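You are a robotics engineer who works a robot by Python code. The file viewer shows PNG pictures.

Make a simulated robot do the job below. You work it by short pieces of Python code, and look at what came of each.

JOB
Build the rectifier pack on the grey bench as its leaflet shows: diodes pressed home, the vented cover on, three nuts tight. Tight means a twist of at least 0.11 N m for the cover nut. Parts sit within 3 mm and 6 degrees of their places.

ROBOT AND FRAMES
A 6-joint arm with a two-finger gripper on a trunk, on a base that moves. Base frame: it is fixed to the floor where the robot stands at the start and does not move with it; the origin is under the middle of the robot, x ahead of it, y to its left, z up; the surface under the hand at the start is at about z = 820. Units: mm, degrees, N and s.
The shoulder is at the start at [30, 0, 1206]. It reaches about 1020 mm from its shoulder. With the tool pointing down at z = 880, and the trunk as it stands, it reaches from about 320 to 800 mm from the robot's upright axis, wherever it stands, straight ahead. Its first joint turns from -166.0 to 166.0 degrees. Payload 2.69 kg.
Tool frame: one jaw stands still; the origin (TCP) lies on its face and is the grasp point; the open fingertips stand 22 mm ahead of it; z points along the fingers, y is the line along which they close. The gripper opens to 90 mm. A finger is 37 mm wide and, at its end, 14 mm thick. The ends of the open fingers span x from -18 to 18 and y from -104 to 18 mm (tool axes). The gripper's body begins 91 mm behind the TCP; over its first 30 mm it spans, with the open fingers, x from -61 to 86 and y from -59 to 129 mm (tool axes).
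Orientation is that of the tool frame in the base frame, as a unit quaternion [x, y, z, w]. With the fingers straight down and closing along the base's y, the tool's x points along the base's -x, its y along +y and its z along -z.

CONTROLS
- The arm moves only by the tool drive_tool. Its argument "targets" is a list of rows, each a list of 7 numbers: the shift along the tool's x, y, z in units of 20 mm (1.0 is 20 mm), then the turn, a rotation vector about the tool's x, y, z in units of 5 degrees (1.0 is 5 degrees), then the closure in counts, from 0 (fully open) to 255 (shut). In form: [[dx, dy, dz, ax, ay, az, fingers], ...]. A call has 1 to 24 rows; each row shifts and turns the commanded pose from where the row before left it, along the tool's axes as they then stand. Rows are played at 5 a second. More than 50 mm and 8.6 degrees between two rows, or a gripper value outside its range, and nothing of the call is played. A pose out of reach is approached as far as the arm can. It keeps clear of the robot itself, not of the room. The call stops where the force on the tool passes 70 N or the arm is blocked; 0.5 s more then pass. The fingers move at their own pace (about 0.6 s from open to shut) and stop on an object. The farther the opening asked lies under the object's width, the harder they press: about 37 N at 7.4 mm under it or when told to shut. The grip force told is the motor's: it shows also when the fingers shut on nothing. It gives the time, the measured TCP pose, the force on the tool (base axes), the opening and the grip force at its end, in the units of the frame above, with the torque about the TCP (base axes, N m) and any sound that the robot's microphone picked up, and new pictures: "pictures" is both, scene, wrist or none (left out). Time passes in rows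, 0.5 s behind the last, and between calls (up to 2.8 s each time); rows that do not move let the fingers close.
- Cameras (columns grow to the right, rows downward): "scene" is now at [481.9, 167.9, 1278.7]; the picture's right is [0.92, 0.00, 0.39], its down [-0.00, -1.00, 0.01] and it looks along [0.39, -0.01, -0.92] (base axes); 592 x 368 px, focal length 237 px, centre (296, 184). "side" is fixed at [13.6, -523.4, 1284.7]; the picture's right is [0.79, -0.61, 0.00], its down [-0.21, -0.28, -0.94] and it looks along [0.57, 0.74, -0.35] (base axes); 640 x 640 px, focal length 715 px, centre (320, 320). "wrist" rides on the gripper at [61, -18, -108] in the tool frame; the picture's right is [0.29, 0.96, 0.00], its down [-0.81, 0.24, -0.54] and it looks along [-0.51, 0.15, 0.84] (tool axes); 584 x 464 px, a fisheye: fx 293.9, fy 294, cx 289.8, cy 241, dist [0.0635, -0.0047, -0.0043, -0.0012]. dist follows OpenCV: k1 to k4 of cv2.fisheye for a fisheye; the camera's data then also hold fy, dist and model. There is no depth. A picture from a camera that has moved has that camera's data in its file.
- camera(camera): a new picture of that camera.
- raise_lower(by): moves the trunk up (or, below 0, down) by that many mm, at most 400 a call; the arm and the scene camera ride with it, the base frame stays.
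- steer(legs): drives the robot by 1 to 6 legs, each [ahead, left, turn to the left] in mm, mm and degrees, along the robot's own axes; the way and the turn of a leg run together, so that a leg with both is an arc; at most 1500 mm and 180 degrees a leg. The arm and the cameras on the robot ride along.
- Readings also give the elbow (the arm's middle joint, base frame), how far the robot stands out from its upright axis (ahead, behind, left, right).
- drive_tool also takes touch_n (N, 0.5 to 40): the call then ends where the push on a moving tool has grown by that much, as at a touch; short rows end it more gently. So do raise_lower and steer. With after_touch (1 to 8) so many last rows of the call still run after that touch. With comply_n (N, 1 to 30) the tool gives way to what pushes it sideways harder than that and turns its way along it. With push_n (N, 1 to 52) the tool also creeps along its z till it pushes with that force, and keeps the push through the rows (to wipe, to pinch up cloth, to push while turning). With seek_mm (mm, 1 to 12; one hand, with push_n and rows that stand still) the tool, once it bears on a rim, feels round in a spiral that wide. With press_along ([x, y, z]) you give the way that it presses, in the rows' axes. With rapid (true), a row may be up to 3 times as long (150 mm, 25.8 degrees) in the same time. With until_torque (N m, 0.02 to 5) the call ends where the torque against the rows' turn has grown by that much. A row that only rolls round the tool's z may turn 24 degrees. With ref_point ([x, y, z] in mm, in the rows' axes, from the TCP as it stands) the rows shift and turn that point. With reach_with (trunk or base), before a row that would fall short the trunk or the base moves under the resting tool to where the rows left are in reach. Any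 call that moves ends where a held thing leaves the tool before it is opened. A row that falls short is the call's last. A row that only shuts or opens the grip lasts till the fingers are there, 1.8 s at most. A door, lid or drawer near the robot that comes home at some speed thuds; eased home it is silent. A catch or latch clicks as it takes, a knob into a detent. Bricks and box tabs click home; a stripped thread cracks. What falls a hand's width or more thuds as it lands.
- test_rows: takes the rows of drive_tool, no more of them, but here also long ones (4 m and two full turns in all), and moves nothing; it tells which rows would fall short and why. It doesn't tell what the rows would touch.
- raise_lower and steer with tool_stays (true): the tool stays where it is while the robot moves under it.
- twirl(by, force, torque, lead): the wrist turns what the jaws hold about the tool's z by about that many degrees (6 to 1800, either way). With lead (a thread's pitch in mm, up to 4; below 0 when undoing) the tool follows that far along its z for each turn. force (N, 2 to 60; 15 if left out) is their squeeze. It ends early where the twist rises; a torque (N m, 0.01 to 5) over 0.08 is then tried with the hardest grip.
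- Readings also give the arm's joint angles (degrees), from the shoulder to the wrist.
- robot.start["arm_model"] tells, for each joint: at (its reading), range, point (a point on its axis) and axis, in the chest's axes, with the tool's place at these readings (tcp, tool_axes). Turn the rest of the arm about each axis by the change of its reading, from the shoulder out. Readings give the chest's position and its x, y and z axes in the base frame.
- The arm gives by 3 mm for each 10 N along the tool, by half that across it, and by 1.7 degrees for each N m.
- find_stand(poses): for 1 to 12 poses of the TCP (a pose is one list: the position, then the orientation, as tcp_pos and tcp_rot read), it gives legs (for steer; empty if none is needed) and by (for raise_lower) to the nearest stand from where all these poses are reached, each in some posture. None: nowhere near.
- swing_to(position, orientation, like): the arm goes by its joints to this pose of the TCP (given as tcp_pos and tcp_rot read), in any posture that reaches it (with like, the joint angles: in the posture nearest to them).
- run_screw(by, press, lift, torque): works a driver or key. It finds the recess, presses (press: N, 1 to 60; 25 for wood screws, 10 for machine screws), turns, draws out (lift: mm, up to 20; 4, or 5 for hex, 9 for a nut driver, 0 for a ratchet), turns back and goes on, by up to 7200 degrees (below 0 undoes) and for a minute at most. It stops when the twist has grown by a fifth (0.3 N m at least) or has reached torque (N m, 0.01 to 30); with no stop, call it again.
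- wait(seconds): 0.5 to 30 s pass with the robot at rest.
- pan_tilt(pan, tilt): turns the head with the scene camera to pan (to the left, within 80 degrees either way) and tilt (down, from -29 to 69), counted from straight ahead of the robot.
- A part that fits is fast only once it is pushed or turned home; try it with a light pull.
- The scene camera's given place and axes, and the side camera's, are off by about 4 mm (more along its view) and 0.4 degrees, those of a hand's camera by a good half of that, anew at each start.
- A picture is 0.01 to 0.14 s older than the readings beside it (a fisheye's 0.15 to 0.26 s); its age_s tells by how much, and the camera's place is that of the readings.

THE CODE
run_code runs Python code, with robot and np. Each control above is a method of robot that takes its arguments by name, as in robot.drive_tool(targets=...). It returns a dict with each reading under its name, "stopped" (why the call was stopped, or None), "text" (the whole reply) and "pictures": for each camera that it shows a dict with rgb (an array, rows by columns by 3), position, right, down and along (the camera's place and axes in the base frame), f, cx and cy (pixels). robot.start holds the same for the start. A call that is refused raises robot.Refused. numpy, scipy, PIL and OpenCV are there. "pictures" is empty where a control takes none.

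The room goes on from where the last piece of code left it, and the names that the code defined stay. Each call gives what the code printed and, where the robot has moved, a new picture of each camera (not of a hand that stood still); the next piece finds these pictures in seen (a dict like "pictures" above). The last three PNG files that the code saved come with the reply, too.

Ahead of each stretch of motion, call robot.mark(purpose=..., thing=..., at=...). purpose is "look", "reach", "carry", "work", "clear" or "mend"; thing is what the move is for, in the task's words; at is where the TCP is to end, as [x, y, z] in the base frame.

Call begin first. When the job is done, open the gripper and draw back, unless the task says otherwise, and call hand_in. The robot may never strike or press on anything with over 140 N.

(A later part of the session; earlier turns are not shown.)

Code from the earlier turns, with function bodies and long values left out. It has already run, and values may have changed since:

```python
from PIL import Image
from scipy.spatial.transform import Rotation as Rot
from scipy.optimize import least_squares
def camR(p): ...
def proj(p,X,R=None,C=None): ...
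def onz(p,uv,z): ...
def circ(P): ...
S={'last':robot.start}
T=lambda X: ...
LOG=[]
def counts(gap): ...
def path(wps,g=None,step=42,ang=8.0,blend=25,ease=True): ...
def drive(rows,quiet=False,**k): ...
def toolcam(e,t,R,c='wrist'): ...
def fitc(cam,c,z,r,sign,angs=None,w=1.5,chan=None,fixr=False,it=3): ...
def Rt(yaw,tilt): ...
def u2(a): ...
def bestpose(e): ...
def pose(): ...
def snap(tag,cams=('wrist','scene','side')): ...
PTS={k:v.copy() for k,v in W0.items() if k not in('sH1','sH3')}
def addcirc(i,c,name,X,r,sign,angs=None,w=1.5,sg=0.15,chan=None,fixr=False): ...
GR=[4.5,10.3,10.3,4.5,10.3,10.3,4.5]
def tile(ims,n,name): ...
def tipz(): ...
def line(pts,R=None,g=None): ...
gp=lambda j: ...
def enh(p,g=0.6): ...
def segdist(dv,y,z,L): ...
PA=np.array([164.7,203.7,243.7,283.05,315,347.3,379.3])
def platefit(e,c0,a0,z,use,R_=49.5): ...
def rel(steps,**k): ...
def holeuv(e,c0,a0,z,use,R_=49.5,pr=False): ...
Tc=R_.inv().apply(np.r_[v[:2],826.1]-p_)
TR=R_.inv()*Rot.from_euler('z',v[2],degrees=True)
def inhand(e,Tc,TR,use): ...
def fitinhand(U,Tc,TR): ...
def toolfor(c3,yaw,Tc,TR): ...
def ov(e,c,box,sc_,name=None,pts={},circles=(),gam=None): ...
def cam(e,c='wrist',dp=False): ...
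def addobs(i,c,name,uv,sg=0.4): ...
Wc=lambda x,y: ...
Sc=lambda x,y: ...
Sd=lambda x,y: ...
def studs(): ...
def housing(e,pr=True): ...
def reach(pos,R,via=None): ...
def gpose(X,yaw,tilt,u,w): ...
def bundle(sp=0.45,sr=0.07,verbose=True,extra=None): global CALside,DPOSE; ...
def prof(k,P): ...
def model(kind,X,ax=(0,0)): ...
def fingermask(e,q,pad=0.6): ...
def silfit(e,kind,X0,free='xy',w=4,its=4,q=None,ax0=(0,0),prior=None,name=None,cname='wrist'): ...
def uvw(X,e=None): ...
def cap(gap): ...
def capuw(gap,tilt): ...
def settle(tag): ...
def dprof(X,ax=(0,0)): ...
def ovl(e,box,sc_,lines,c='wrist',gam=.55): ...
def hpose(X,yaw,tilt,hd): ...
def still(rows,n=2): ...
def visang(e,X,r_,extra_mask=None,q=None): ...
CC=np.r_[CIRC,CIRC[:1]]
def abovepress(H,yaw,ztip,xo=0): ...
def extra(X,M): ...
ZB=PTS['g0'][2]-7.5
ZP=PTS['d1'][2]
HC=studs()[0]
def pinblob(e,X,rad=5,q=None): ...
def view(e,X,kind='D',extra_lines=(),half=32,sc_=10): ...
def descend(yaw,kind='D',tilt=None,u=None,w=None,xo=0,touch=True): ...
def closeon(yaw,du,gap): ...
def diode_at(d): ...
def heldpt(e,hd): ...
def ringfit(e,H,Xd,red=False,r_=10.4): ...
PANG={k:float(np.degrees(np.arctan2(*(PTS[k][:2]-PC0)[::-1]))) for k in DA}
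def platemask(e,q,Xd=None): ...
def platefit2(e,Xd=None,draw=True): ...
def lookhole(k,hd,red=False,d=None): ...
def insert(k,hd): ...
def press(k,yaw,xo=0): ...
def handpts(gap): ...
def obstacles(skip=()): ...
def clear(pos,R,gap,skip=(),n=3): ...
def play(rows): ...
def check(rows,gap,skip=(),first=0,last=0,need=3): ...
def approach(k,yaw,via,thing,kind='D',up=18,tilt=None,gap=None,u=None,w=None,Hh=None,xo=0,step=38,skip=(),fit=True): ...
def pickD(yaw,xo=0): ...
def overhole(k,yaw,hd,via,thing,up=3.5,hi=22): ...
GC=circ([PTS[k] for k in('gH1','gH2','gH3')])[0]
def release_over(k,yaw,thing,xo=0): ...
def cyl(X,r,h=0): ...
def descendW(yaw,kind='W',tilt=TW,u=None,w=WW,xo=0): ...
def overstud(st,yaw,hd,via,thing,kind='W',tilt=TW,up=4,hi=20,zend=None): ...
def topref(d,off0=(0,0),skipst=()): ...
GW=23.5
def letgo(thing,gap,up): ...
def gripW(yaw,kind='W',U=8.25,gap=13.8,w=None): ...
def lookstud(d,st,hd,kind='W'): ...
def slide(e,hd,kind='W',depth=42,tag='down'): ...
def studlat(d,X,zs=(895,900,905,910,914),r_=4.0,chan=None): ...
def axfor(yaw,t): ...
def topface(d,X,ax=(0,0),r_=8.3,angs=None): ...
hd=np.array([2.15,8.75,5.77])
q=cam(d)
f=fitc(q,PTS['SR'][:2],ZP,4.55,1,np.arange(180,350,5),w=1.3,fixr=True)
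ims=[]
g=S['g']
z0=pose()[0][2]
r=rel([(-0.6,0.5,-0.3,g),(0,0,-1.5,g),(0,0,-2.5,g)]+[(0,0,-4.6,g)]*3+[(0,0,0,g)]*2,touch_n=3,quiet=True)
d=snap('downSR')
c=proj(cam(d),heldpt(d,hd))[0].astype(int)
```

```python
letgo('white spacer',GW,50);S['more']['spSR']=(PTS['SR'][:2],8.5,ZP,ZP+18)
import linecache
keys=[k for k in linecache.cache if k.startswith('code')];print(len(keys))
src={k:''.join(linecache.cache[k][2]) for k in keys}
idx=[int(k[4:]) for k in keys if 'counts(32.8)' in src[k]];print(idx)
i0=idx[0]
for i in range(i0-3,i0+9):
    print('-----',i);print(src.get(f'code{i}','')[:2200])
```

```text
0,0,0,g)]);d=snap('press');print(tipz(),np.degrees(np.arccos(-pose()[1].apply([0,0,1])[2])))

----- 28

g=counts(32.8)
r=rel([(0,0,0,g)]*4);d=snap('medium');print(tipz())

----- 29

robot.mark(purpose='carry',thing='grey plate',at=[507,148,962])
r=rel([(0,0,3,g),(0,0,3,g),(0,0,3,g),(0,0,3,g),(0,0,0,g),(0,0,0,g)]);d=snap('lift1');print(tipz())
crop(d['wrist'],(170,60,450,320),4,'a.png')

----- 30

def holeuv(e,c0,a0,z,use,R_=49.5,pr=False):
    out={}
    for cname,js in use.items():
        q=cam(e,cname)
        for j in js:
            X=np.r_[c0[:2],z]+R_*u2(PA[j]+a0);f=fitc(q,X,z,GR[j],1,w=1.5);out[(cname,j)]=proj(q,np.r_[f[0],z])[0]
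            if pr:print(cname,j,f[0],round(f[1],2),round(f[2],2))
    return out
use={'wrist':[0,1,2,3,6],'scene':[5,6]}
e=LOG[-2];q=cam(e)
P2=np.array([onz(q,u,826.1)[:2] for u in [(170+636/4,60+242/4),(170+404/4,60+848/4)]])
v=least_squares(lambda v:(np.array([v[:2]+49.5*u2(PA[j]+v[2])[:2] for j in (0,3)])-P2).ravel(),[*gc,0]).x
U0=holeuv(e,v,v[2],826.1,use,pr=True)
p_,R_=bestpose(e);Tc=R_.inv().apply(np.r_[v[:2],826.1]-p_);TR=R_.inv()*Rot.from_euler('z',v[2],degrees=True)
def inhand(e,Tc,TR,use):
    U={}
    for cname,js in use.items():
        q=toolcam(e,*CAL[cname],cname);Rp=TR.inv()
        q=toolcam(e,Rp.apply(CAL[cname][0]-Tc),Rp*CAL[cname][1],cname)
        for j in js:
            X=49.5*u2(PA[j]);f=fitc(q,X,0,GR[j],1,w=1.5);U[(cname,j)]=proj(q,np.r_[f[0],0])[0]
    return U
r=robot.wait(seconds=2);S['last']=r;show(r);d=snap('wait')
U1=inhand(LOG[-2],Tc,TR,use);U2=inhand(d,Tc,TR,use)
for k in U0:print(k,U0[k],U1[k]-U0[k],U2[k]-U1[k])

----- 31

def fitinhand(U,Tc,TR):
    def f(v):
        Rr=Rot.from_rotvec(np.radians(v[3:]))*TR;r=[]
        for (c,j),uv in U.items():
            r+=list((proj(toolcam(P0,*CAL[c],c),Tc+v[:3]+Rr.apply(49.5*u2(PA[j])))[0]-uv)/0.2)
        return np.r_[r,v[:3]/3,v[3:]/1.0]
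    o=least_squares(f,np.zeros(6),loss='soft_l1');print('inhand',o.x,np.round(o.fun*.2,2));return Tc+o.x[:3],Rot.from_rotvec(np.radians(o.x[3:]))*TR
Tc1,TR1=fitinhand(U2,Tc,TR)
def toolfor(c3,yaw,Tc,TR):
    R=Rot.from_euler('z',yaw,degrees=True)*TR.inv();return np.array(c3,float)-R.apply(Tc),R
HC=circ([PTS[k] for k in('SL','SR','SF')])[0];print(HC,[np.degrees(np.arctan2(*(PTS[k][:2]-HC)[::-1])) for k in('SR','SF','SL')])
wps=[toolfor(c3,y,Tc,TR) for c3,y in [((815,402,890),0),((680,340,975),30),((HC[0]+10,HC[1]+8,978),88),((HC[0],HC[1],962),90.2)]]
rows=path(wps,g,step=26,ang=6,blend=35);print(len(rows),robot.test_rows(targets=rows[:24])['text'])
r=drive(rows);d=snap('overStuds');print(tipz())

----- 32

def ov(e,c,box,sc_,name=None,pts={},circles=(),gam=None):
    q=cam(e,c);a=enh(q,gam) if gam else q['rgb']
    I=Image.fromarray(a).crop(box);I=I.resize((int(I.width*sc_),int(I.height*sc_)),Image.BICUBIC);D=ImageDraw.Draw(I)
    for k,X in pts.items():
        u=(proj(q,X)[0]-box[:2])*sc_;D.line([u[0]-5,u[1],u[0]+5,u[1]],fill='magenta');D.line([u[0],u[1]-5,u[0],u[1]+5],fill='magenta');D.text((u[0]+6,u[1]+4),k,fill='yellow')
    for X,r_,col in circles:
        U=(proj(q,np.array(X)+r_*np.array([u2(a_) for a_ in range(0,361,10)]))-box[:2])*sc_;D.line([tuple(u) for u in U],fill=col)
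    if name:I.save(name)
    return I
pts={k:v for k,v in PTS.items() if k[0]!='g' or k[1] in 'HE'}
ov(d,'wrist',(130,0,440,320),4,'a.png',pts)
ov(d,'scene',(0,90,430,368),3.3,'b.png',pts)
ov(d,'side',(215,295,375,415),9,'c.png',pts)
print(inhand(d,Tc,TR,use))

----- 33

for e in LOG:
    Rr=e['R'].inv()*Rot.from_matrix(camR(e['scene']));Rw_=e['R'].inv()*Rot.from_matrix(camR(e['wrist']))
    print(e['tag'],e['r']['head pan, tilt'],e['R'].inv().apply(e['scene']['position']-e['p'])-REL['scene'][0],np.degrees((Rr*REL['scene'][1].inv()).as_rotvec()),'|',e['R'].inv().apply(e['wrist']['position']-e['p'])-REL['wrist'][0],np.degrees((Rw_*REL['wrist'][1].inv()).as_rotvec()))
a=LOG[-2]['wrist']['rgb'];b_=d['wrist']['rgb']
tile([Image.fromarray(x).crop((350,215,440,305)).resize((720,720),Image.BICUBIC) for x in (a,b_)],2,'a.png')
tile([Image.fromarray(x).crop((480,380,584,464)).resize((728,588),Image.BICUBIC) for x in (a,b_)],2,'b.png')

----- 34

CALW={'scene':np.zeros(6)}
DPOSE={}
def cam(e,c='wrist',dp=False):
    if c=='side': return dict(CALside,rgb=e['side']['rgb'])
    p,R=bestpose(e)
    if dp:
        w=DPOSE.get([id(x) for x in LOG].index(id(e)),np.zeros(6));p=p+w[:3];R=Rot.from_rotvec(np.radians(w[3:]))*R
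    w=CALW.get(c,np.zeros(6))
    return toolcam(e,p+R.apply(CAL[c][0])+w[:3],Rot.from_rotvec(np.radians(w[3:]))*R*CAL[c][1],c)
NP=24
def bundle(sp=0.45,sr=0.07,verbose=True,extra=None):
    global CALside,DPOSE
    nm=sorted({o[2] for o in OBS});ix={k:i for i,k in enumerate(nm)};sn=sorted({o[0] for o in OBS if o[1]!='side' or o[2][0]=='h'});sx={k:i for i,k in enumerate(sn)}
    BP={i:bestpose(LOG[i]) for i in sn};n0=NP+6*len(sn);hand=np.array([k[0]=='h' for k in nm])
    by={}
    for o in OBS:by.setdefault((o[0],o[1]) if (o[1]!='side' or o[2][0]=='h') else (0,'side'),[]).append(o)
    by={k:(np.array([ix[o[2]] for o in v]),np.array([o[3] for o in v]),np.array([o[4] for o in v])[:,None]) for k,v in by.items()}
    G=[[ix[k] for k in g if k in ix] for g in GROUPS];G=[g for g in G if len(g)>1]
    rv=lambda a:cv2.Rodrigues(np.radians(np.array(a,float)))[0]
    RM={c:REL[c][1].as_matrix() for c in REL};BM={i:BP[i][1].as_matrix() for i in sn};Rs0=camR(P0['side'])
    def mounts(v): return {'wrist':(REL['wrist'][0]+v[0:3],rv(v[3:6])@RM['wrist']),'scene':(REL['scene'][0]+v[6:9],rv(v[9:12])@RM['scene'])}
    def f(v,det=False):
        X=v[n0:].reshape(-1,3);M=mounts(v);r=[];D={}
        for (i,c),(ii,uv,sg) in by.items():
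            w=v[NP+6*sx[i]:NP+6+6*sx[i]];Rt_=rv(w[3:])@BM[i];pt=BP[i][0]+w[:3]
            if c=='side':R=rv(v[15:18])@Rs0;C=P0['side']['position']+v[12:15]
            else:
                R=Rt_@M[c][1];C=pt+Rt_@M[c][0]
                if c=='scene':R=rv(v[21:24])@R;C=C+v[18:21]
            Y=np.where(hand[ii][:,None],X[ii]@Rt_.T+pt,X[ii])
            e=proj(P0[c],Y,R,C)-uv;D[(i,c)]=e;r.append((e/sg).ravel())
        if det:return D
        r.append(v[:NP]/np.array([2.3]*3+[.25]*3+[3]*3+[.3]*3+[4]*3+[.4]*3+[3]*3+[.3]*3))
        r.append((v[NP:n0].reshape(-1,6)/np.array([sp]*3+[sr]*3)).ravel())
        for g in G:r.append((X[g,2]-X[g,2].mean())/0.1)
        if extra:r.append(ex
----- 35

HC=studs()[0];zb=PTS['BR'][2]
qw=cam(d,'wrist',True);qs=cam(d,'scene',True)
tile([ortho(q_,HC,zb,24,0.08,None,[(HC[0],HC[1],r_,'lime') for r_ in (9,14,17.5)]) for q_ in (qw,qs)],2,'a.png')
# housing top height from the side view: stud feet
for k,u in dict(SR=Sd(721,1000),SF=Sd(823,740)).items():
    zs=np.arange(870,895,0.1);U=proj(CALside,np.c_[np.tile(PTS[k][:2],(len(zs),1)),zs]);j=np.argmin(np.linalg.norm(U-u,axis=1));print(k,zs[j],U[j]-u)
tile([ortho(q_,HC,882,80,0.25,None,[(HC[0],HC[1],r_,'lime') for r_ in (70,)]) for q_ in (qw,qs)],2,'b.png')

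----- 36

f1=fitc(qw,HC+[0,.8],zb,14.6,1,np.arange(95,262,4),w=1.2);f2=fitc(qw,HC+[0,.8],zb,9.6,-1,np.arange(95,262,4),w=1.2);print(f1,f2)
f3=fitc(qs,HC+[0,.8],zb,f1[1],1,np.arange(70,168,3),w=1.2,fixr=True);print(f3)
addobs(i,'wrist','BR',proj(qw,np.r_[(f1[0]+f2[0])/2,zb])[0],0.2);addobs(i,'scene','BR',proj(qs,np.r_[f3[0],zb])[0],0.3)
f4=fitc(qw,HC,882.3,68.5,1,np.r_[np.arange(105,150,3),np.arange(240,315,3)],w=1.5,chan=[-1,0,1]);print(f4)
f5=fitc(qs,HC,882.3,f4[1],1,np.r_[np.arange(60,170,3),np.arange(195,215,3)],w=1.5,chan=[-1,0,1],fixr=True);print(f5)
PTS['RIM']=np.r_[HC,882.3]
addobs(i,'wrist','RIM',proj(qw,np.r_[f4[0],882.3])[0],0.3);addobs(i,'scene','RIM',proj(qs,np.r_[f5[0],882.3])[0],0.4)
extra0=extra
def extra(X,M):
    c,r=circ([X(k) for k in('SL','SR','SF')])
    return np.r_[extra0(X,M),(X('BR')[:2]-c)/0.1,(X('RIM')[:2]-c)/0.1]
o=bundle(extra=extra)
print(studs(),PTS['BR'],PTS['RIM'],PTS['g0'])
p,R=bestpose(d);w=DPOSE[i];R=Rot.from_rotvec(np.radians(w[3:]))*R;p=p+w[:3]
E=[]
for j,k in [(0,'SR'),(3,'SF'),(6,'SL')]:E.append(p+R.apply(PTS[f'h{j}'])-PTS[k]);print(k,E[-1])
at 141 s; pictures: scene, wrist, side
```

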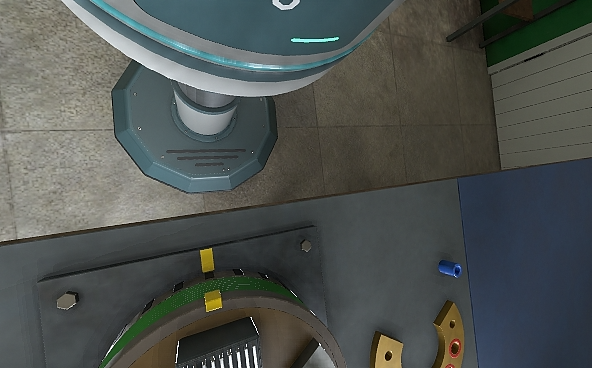

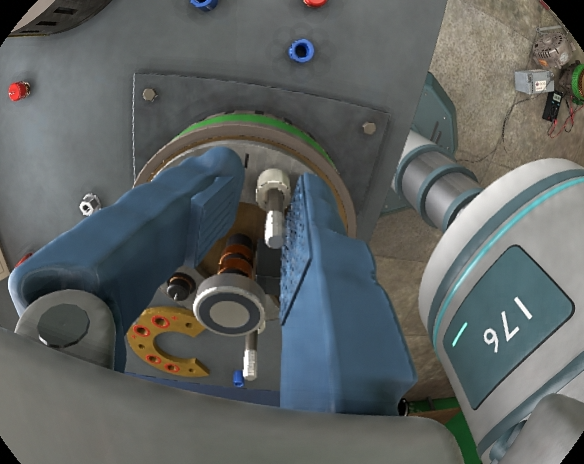

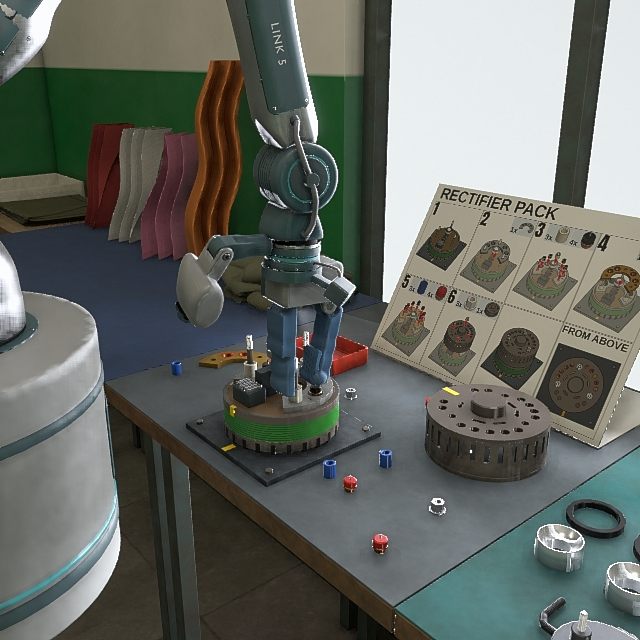

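```python
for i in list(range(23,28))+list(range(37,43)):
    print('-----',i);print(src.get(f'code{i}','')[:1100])
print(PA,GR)
for j,e_ in enumerate(LOG[:32]):
    t_=e_['R'].apply([0,0,1]);print(j,e_['tag'],e_['p'],round(float(np.degrees(np.arccos(-t_[2]))),1),e_['r']['finger_gap'],e_['r']['grasp_force'],e_['r']['contact_force'],e_['r']['wrist_torque'])
```

```text
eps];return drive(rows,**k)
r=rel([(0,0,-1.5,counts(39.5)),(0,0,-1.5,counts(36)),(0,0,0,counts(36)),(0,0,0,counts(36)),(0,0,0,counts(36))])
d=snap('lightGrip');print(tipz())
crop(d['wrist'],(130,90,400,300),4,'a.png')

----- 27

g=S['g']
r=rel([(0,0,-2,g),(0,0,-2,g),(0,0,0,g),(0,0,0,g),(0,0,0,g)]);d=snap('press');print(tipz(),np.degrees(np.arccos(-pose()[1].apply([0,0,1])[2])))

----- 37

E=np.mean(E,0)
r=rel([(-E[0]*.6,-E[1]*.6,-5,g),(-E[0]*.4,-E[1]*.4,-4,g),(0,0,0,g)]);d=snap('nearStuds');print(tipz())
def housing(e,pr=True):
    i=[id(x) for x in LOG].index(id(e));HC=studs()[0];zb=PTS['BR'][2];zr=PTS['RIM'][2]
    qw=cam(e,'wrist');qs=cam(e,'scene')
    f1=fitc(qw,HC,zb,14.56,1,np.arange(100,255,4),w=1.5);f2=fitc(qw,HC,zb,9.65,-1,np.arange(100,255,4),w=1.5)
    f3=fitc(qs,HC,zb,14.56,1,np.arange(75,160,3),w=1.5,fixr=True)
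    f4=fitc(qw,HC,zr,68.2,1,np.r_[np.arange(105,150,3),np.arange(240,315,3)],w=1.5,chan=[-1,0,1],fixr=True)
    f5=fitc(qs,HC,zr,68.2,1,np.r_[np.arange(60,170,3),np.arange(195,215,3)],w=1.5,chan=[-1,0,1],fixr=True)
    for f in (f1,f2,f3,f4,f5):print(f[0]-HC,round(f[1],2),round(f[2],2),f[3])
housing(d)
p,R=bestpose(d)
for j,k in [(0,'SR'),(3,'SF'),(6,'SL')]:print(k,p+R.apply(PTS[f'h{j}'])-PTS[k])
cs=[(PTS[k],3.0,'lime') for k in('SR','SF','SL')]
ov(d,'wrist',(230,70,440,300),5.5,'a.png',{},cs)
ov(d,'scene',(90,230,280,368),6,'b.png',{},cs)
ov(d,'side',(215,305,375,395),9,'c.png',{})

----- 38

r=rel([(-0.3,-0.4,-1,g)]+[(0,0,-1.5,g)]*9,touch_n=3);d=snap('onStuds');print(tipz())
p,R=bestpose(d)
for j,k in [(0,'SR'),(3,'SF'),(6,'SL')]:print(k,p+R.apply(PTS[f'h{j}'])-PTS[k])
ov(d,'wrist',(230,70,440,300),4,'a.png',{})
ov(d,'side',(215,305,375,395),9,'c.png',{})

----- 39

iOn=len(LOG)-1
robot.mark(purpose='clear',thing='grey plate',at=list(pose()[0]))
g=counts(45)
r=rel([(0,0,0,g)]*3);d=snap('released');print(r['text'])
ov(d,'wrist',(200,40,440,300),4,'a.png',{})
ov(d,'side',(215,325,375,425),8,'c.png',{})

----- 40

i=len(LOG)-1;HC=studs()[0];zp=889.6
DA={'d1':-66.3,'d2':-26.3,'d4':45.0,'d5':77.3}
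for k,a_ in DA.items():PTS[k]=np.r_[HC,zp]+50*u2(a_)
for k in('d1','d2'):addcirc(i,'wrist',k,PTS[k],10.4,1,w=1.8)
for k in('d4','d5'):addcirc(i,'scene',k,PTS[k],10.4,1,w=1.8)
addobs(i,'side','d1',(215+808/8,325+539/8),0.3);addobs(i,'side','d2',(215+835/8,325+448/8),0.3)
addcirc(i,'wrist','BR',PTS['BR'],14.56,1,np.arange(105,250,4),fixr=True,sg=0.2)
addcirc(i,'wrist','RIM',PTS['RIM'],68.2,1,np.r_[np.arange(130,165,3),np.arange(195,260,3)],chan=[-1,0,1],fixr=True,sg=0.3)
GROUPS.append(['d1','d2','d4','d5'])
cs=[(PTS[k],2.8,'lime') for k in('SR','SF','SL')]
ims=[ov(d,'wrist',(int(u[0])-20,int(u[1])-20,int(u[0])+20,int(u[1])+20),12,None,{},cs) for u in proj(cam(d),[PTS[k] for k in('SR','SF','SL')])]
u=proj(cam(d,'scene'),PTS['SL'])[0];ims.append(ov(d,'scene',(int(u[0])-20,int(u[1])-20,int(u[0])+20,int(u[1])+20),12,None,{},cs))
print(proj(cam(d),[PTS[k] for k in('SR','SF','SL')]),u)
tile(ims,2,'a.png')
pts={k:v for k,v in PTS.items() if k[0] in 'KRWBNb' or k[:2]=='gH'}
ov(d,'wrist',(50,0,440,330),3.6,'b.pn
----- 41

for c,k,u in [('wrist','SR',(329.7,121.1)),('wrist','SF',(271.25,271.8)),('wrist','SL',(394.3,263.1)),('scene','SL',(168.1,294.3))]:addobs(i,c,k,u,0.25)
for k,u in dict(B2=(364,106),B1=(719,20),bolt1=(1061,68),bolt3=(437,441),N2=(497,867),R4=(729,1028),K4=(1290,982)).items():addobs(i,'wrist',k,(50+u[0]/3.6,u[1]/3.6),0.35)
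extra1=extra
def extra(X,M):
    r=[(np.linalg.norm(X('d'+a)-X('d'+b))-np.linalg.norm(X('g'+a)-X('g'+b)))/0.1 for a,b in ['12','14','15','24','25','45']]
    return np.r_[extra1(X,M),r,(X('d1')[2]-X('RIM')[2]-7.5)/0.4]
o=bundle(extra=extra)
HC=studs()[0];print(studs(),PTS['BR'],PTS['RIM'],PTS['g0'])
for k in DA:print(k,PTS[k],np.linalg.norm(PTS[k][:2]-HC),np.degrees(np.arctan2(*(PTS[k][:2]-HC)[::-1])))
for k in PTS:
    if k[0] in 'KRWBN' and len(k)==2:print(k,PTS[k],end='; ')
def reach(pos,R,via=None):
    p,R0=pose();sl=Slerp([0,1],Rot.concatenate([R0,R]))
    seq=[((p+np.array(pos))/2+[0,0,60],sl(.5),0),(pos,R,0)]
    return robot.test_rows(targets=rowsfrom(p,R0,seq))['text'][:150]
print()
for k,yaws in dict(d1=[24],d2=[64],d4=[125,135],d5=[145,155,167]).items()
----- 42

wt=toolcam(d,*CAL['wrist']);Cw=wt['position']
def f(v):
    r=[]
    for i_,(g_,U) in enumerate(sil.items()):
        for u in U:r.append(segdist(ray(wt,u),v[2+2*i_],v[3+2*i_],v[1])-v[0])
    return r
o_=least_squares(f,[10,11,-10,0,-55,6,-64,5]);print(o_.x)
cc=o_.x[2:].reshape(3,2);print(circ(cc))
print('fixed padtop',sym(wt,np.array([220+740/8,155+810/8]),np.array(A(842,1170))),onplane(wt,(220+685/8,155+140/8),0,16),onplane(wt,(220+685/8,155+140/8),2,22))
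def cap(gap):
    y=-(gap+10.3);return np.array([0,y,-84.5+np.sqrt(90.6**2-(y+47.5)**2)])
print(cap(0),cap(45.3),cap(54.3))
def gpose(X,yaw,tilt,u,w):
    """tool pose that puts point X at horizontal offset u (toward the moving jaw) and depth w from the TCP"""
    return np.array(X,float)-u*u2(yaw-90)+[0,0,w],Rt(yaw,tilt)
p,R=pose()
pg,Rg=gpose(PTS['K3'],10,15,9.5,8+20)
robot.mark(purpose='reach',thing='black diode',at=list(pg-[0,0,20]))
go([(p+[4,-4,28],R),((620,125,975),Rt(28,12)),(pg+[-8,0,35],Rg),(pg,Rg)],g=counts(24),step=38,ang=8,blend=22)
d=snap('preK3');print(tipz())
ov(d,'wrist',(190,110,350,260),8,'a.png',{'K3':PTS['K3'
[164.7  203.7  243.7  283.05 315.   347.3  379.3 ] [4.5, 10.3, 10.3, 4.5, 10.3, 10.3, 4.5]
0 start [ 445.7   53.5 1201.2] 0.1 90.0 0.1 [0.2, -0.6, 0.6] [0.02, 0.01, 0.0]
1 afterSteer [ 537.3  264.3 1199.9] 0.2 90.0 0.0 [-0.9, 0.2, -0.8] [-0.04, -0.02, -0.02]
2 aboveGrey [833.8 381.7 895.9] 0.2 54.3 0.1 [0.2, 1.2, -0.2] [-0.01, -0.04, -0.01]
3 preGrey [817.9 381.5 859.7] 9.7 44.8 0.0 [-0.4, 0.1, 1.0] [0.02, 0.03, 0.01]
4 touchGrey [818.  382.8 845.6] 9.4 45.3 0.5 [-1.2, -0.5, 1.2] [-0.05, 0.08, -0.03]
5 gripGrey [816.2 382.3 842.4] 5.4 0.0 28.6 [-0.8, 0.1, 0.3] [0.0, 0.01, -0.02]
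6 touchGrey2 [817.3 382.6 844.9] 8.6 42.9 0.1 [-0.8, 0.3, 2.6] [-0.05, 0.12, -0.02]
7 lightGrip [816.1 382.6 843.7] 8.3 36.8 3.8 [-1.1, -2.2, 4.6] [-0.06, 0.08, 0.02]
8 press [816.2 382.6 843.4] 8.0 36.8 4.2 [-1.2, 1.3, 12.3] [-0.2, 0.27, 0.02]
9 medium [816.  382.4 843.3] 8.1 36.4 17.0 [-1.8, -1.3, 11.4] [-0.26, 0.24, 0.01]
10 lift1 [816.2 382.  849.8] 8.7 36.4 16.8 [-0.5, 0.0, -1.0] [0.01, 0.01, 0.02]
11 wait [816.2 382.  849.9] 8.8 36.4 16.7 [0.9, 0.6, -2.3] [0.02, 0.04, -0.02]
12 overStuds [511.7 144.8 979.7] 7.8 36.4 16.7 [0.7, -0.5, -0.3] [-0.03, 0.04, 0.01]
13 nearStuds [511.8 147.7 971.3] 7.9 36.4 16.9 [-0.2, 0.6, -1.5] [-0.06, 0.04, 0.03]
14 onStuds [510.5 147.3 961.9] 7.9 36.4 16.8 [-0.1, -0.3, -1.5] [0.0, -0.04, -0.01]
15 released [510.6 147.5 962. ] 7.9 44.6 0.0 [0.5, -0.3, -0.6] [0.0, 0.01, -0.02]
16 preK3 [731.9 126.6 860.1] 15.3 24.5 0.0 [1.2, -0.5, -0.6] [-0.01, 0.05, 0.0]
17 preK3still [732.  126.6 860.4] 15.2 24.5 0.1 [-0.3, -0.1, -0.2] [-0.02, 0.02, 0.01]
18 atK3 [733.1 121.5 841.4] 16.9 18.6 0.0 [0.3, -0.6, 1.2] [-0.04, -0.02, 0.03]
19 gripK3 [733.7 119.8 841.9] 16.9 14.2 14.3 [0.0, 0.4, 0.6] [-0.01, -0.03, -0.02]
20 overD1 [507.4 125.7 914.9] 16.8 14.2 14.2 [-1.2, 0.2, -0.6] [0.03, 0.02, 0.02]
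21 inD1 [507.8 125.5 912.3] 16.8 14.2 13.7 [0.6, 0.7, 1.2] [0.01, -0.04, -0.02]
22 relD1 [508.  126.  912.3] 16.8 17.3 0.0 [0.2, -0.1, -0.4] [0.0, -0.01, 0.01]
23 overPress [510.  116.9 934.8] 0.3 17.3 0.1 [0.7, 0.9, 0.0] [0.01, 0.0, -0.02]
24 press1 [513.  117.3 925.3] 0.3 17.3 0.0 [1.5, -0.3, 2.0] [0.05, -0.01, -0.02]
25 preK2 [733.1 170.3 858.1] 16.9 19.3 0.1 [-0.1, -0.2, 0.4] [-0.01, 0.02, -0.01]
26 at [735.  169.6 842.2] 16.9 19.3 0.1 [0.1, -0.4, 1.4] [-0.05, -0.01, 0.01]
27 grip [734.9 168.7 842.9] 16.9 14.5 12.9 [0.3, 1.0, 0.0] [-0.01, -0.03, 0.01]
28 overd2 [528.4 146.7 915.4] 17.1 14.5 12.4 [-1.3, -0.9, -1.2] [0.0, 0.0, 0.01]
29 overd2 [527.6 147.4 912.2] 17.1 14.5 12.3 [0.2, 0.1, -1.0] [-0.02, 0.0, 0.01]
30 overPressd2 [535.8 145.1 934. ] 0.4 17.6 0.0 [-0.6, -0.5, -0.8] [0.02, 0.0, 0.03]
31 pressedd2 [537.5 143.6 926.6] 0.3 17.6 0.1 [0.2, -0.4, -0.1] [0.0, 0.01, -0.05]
at 141 s; pictures: none, as the robot has not moved
```

```python
for i in (24,25,26):
    print('-----',i);print(src.get(f'code{i}','')[:1800])
print(Tc,TR.as_rotvec(degrees=True))
tile([Image.fromarray(LOG[j]['wrist']['rgb']).crop((130,40,450,330)).resize((640,580),Image.BICUBIC) for j in(3,6,9,14)],2,'a.png')
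tile([ov(LOG[14],'side',(225,300,365,400),6),ov(LOG[15],'side',(225,300,365,400),6)],2,'b.png')
```

```text
----- 24

PA=np.array([164.7,203.7,243.7,283.05,315,347.3,379.3])
----- 25

gc=v[:2].copy();ga=v[2]
Rg=Rt(-45,8.5);off=Rg.apply([0,0,22]);tp=np.r_[gc,0]+25.0*u2(-135)
robot.mark(purpose='mend',thing='grey plate',at=list(tp+[0,0,823]-off))
p,R=pose();t0=tipz()
rows=rowsfrom(p,R,[(p+[0,0,5]-0.7*u2(-135),R,255),(tp+[0,0,832]-off,Rg,counts(25)),(tp+[0,0,833]-off,Rg,counts(43)),(tp+[0,0,833]-off,Rg,counts(43))])
drive(rows,quiet=True)
r=drive(line([tp+[0,0,z]-off for z in (827,825,823.5,822,820.5,819)],Rg),touch_n=7)
d=snap('touchGrey2');print(tipz())
crop(d['wrist'],(130,90,400,300),4,'a.png')

----- 26

[-0.58 27.67 21.79] [ -66.78 -163.43  -11.48]
at 141 s; pictures: a.png, b.png
```

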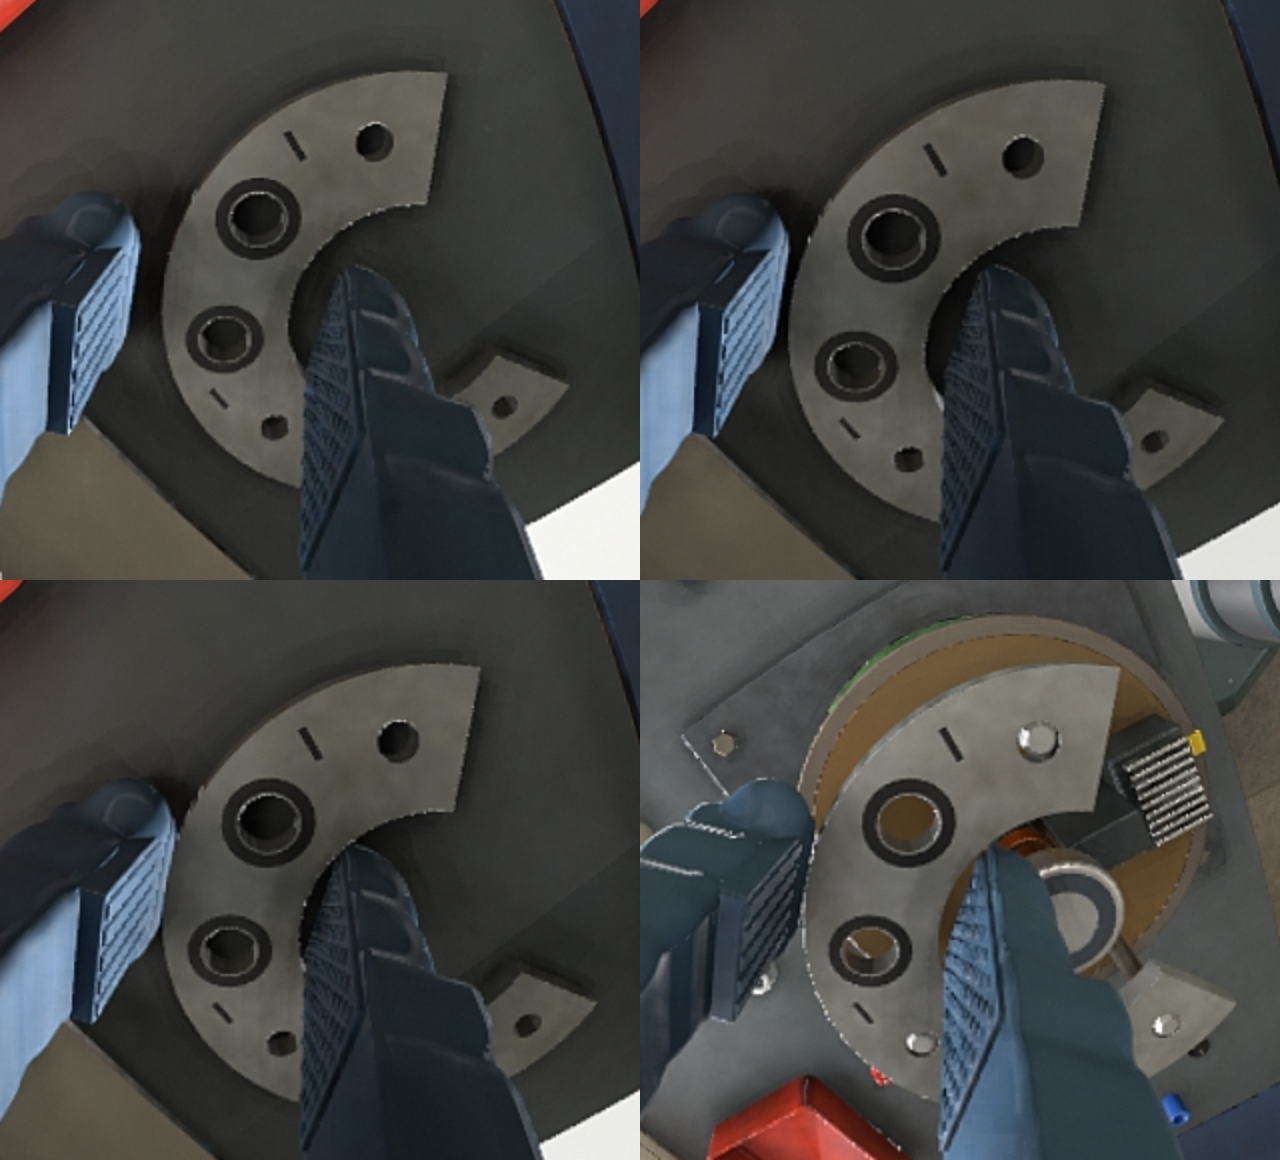

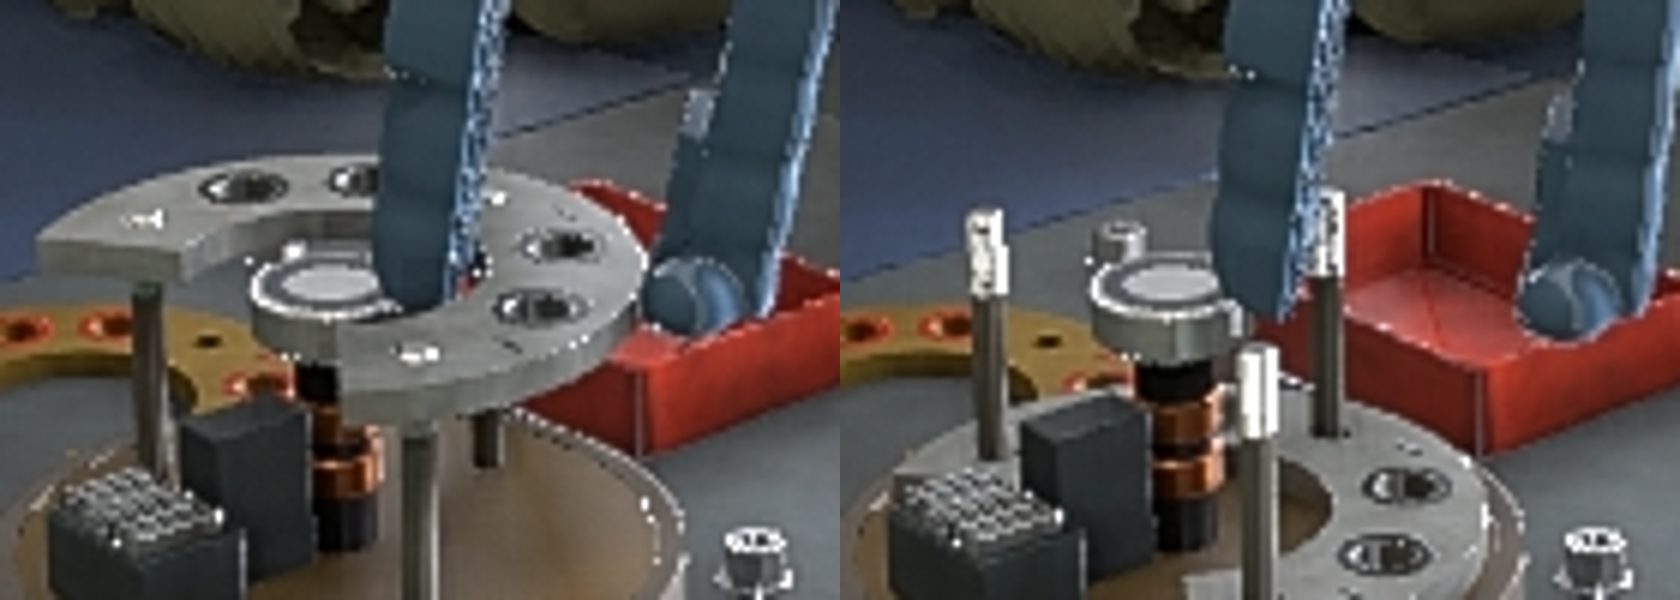

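```python
ZG=ZB+7.5
p,R=pose();yaw=45
Rg=Rt(yaw,8.5);off22=Rg.apply([0,0,22]);tp=np.r_[GC,0]+25.0*u2(yaw-90)
pg=tp+[0,0,823]-off22
print(clear(pg,Rg,43,[],4))
rows=still(path([(p+[0,0,68],R),(np.array([505,215,995.]),Rt(66,6)),(np.array([556,338,950.]),Rg),(pg+[0,0,40],Rg),(pg+[0,0,15],Rg)],lambda t:counts(GW+(43-GW)*np.clip((t-.25)/.2,0,1)),step=38,blend=24))
print([clear(*x,43 if j>2 else GW,[],1)[0] for j,x in enumerate(play(rows))],[round(r_[6]) for r_ in rows])
print(robot.test_rows(targets=rows)['text'][:100])
```

```text
[(-3.7, 'gold'), (8.4, 'R4'), (10.2, 'tray5'), (10.8, 'tray8')]
[(3.8, 'SR'), (14.8, 'SR'), (27.5, 'SR'), (28.1, 'SF'), (26.1, 'SF'), (32.7, 'SF'), (55.2, 'SF'), (77.2, 'housing'), (75.0, 'tray8'), (42.7, 'tray5'), (14.4, 'tray5'), (10.3, 'gold'), (10.3, 'gold'), (10.3, 'gold')] [188, 188, 188, 167, 142, 133, 133, 133, 133, 133, 133, 133, 133, 133]
every row is in reach
at 141 s; pictures: scene, wrist, side
```

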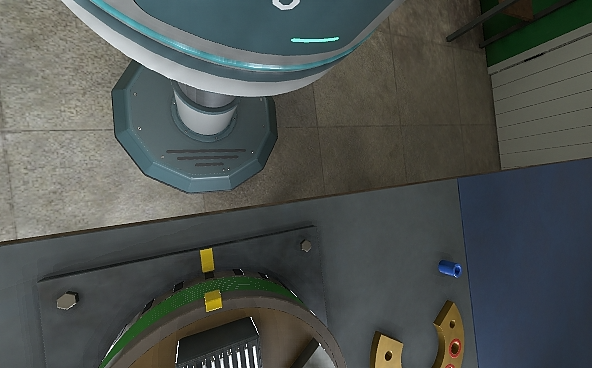

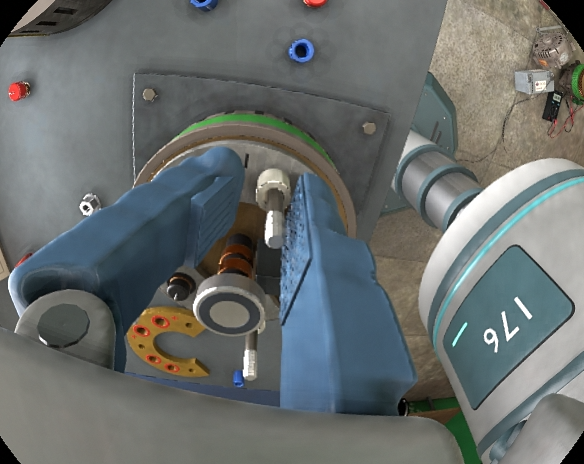

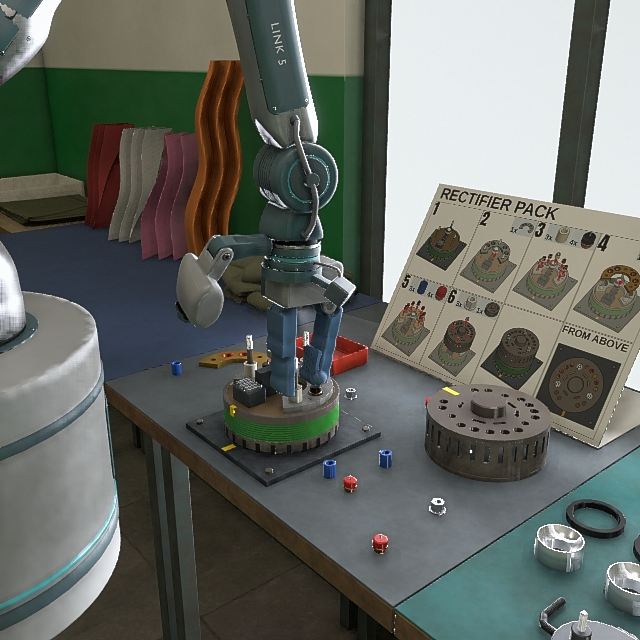

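```python
robot.mark(purpose='reach',thing='gold plate',at=[float(x) for x in pg])
r=drive(rows,quiet=True);print(r['stopped'],r['finger_gap']);d=snap('preGold')
AA=PA-270+0.0   # hole angles when assembled (approx)
print(AA,[PANG[k] for k in PANG],studs())
def platelines(c,a,z,Rm=None):
    L=[np.r_[c[:2],z]+49.7*u2(AA[j]+a)+GR[j]*CC for j in range(7)]
    L+=[np.r_[c[:2],z]+r_*np.array([u2(t+a) for t in np.arange(-125,128,4)]) for r_ in(32.7,66)];return L
ovl(d,(130,40,450,330),4,platelines(GC,-1,ZG),gam=.8).save('a.png')
ovl(d,(100,100,400,368),4,platelines(GC,-1,ZG),c='scene',gam=.8).save('b.png')
```

```text
None 42.7
[-105.3   -66.3   -26.3    13.05   45.     77.3   109.3 ] [-65.92671274388125, -25.9383766520489, 44.87306896587787, 76.94126414909255] (array([488.31, 167.61]), np.float64(49.86452495000906), [-105.13499320331931, 12.882396224611947, 108.98327255340146], np.float64(942.648737523687))
at 144 s; pictures: scene, wrist, side, a.png, b.png
```

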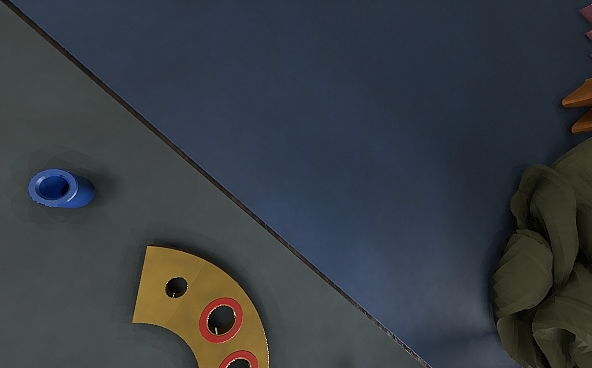

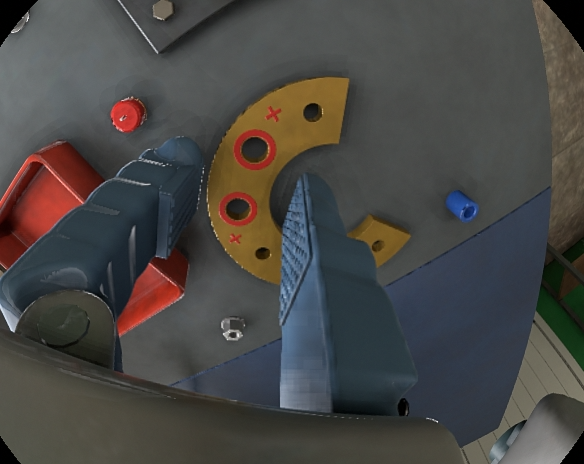

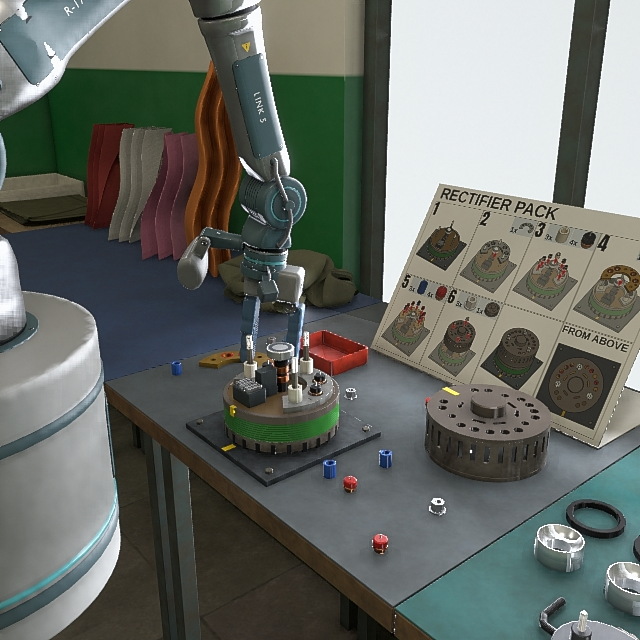

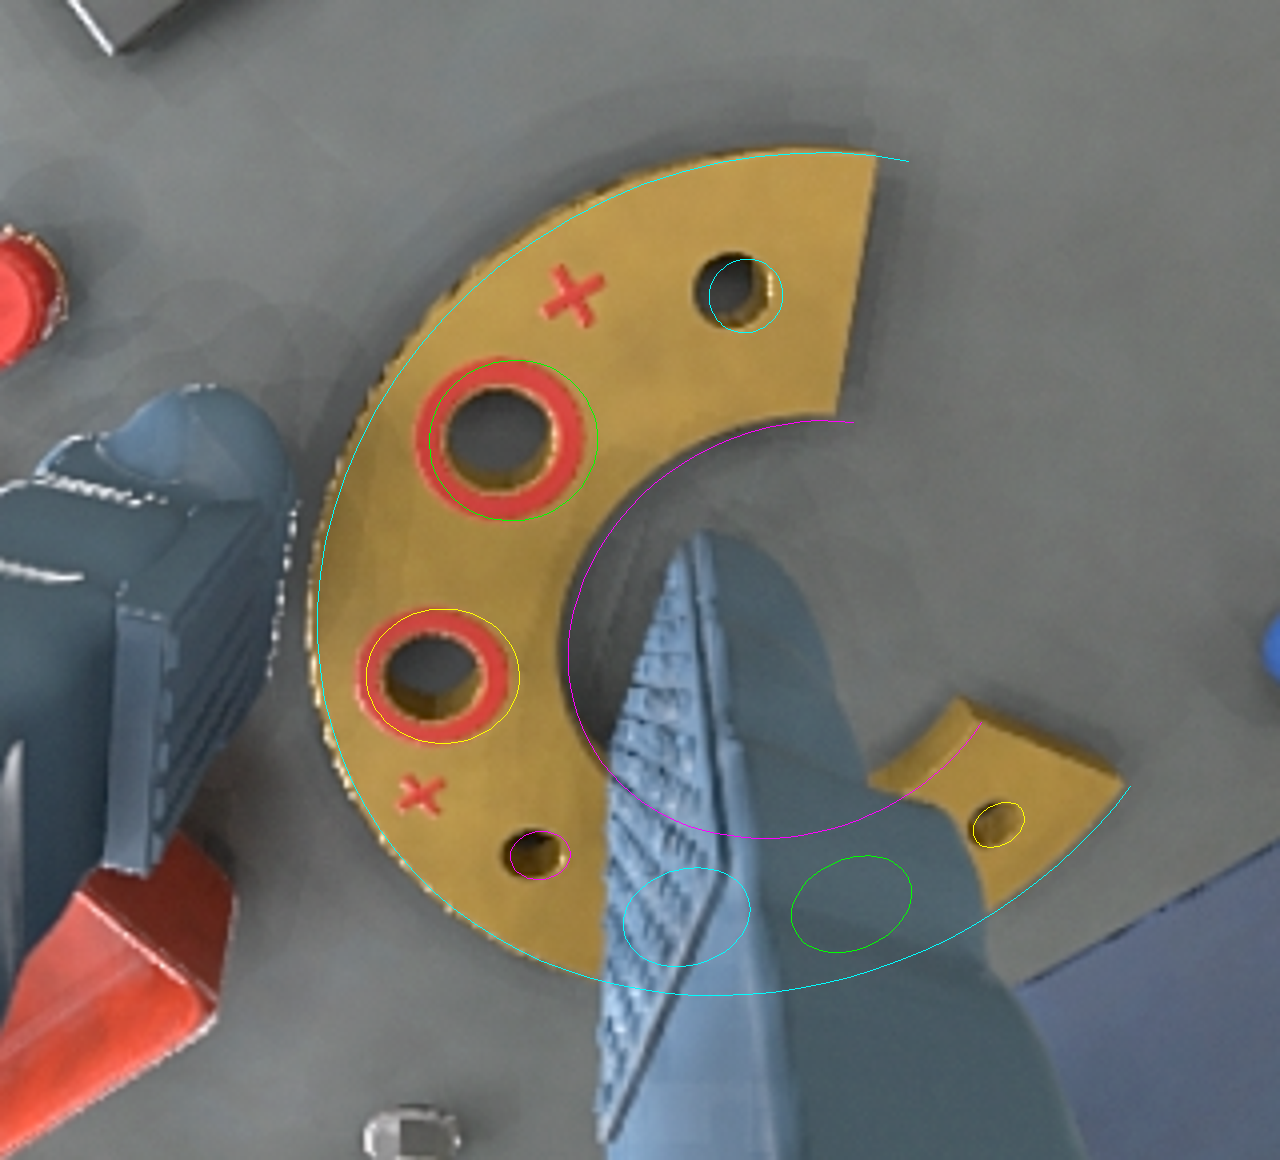

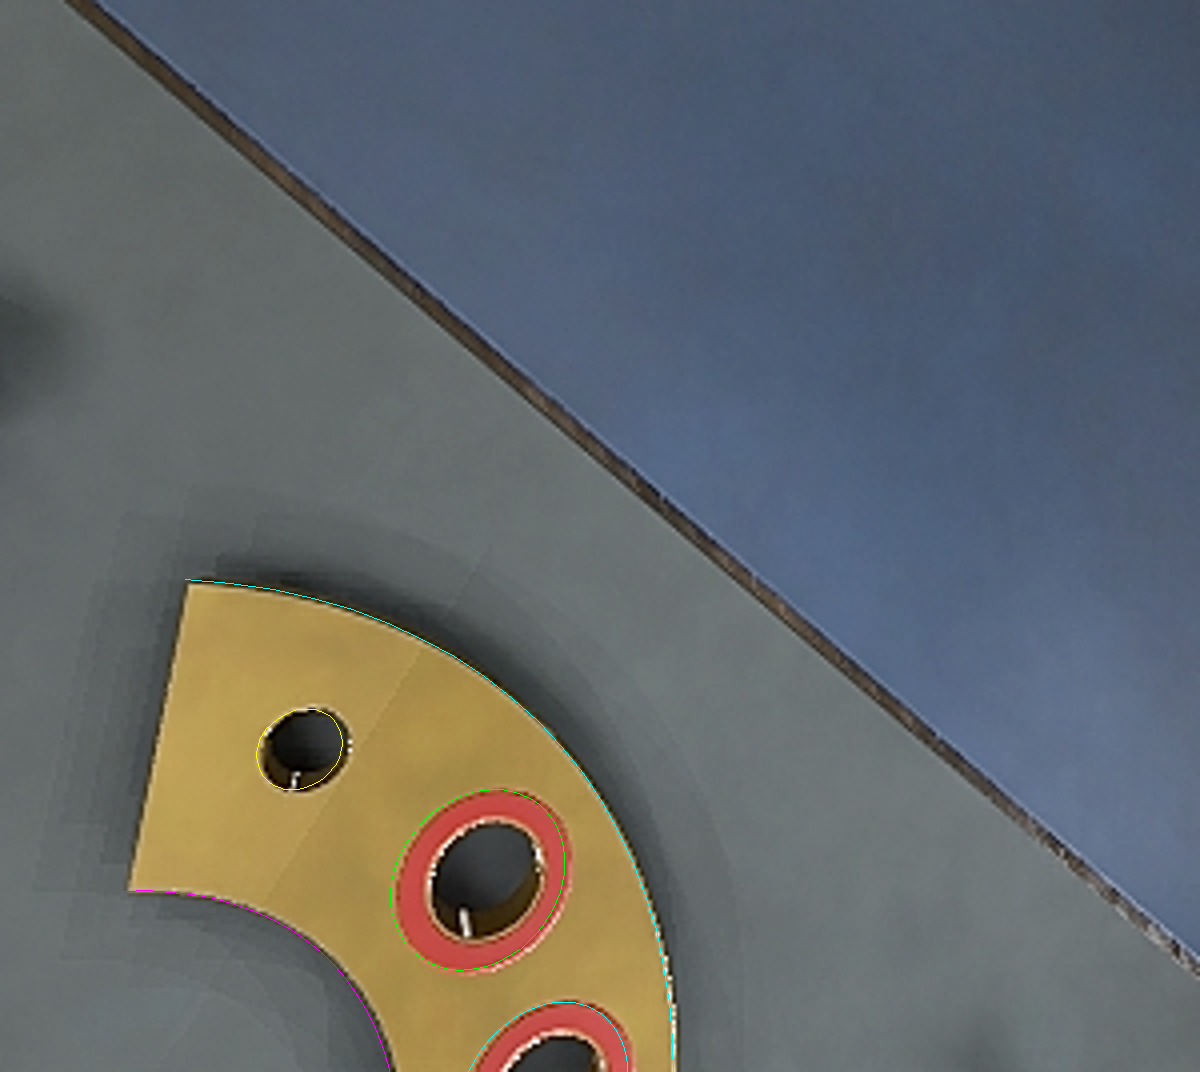

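```python
Gp=np.array([PTS[f'g{j}'][:2] for j in range(7)]);cg,rg=circ(Gp);ag=np.degrees(np.arctan2(*(Gp-cg).T[::-1]));print(rg,np.hypot(*(Gp-cg).T),(ag-ag[3]+12.9+180)%360-180)
AG=np.array([-105.13,-66.1,-26.1,12.88,44.9,77.0,108.98]);RG=49.86
PAT=np.array([RG*u2(a) for a in AG])
def gobs(e,c3,Rp,use,w=1.5):
    U={}
    for cn,js in use.items():
        q=cam(e,cn);q=toolcam(e,Rp.inv().apply(np.array(q['position'])-c3),Rp.inv()*Rot.from_matrix(camR(q)),cn)
        for j in js:
            A=np.arange(0,360,6);Uv=proj(q,PAT[j]+(GR[j]+w)*np.array([u2(a) for a in A]));H_,W_=q['rgb'].shape[:2]
            A=A[(Uv[:,0]>2)&(Uv[:,0]<W_-2)&(Uv[:,1]>2)&(Uv[:,1]<H_-2)]
            if len(A)<25:continue
            f=fitc(q,PAT[j],0,GR[j],1,A,w=w,chan=[0,1,0] if GR[j]>6 else [.6,.4,0],fixr=len(A)<50);U[(cn,j)]=proj(q,np.r_[f[0],0])[0]
    return U
def gfit(e,c3,Rp,use,sg=(3,3,.01,.01,.01,2),w=1.8,its=2):
    c3=np.array(c3,float);sg=np.array(sg,float);Q={cn:cam(e,cn) for cn in use};x=np.zeros(6)
    for it in range(its):
        U=gobs(e,c3+x[:3],Rot.from_rotvec(np.radians(x[3:]))*Rp,use,w if it==0 else 1.2)
        def f(v):
            Rr=Rot.from_rotvec(np.radians(v[3:]))*Rp
            return np.r_[np.concatenate([(proj(Q[cn],c3+v[:3]+Rr.apply(PAT[j]))[0]-uv)/(.25 if cn=='wrist' else .6) for (cn,j),uv in U.items()]),v/sg]
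        o=least_squares(f,x,loss='soft_l1');x=o.x
    Rr=Rot.from_rotvec(np.radians(x[3:]))*Rp;print('plate',c3+x[:3],Rr.as_rotvec(degrees=True),'res',np.round(o.fun[:-6],1));return c3+x[:3],Rr
useG={'wrist':[0,1,2,3,6],'scene':[5,6]}
c3,Rp=gfit(d,np.r_[GC+[0.7,-1],ZG],Rot.from_euler('z',-0.3,degrees=True),useG)
c3b,Rpb=gfit(d,c3,Rp,useG,sg=(3,3,2,1,1,2))
print('in tool now',bestpose(d)[1].inv().apply(c3-bestpose(d)[0]),uvw(c3,d),uvw(c3))
e6=LOG[6];g6=np.r_[cg,ZG]
for j in (6,7,9):
    e_=LOG[j];U=holeuv(e_,cg,0,ZG,{'wrist':[0,1,2,3]});P_=np.array([onz(cam(e_),U[('wrist',k)],ZG)[:2] for k in range(4)])
    o=least_squares(lambda v:(np.array([v[:2]+RG*u2(AG[k]-90+v[2])[:2] for k in range(4)])-P_).ravel(),[*cg,0]);print(e_['tag'],o.x,uvw(np.r_[o.x[:2],ZG],e_))
```

```text
49.888465964467926 [49.85 49.93 49.88 49.91 49.85 49.86 49.93] [-105.25  -66.19  -26.13   12.9    44.84   76.98  109.  ]
plate [545.03 370.12 824.78] [ 0.   0.  -0.8] res [ 2.7  0.6 -0.   0.1 -1.   0.5  0.3  0.4  0.1  0.2 -2.   4.3 -2.5  3.8]
plate [545.15 370.62 823.56] [ 0.74 -0.34 -0.75] res [-0.2  1.9  0.5  0.2  0.2 -0.5  1.3  0.  -1.1 -0.1 -0.6  2.1 -0.6  1.8]
in tool now [-0.54 21.38 39.26] [ -0.53 -26.91  35.69] [ -0.53 -26.91  35.69]
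touchGrey2 [837.1  402.02  -1.09] [ -0.58 -26.94  20.41]
lightGrip [837.81 403.92  -0.77] [ -0.18 -29.97  19.44]
medium [837.43 404.09  -0.75] [  0.02 -30.12  19.02]
at 144 s; pictures: none, as the robot has not moved
```

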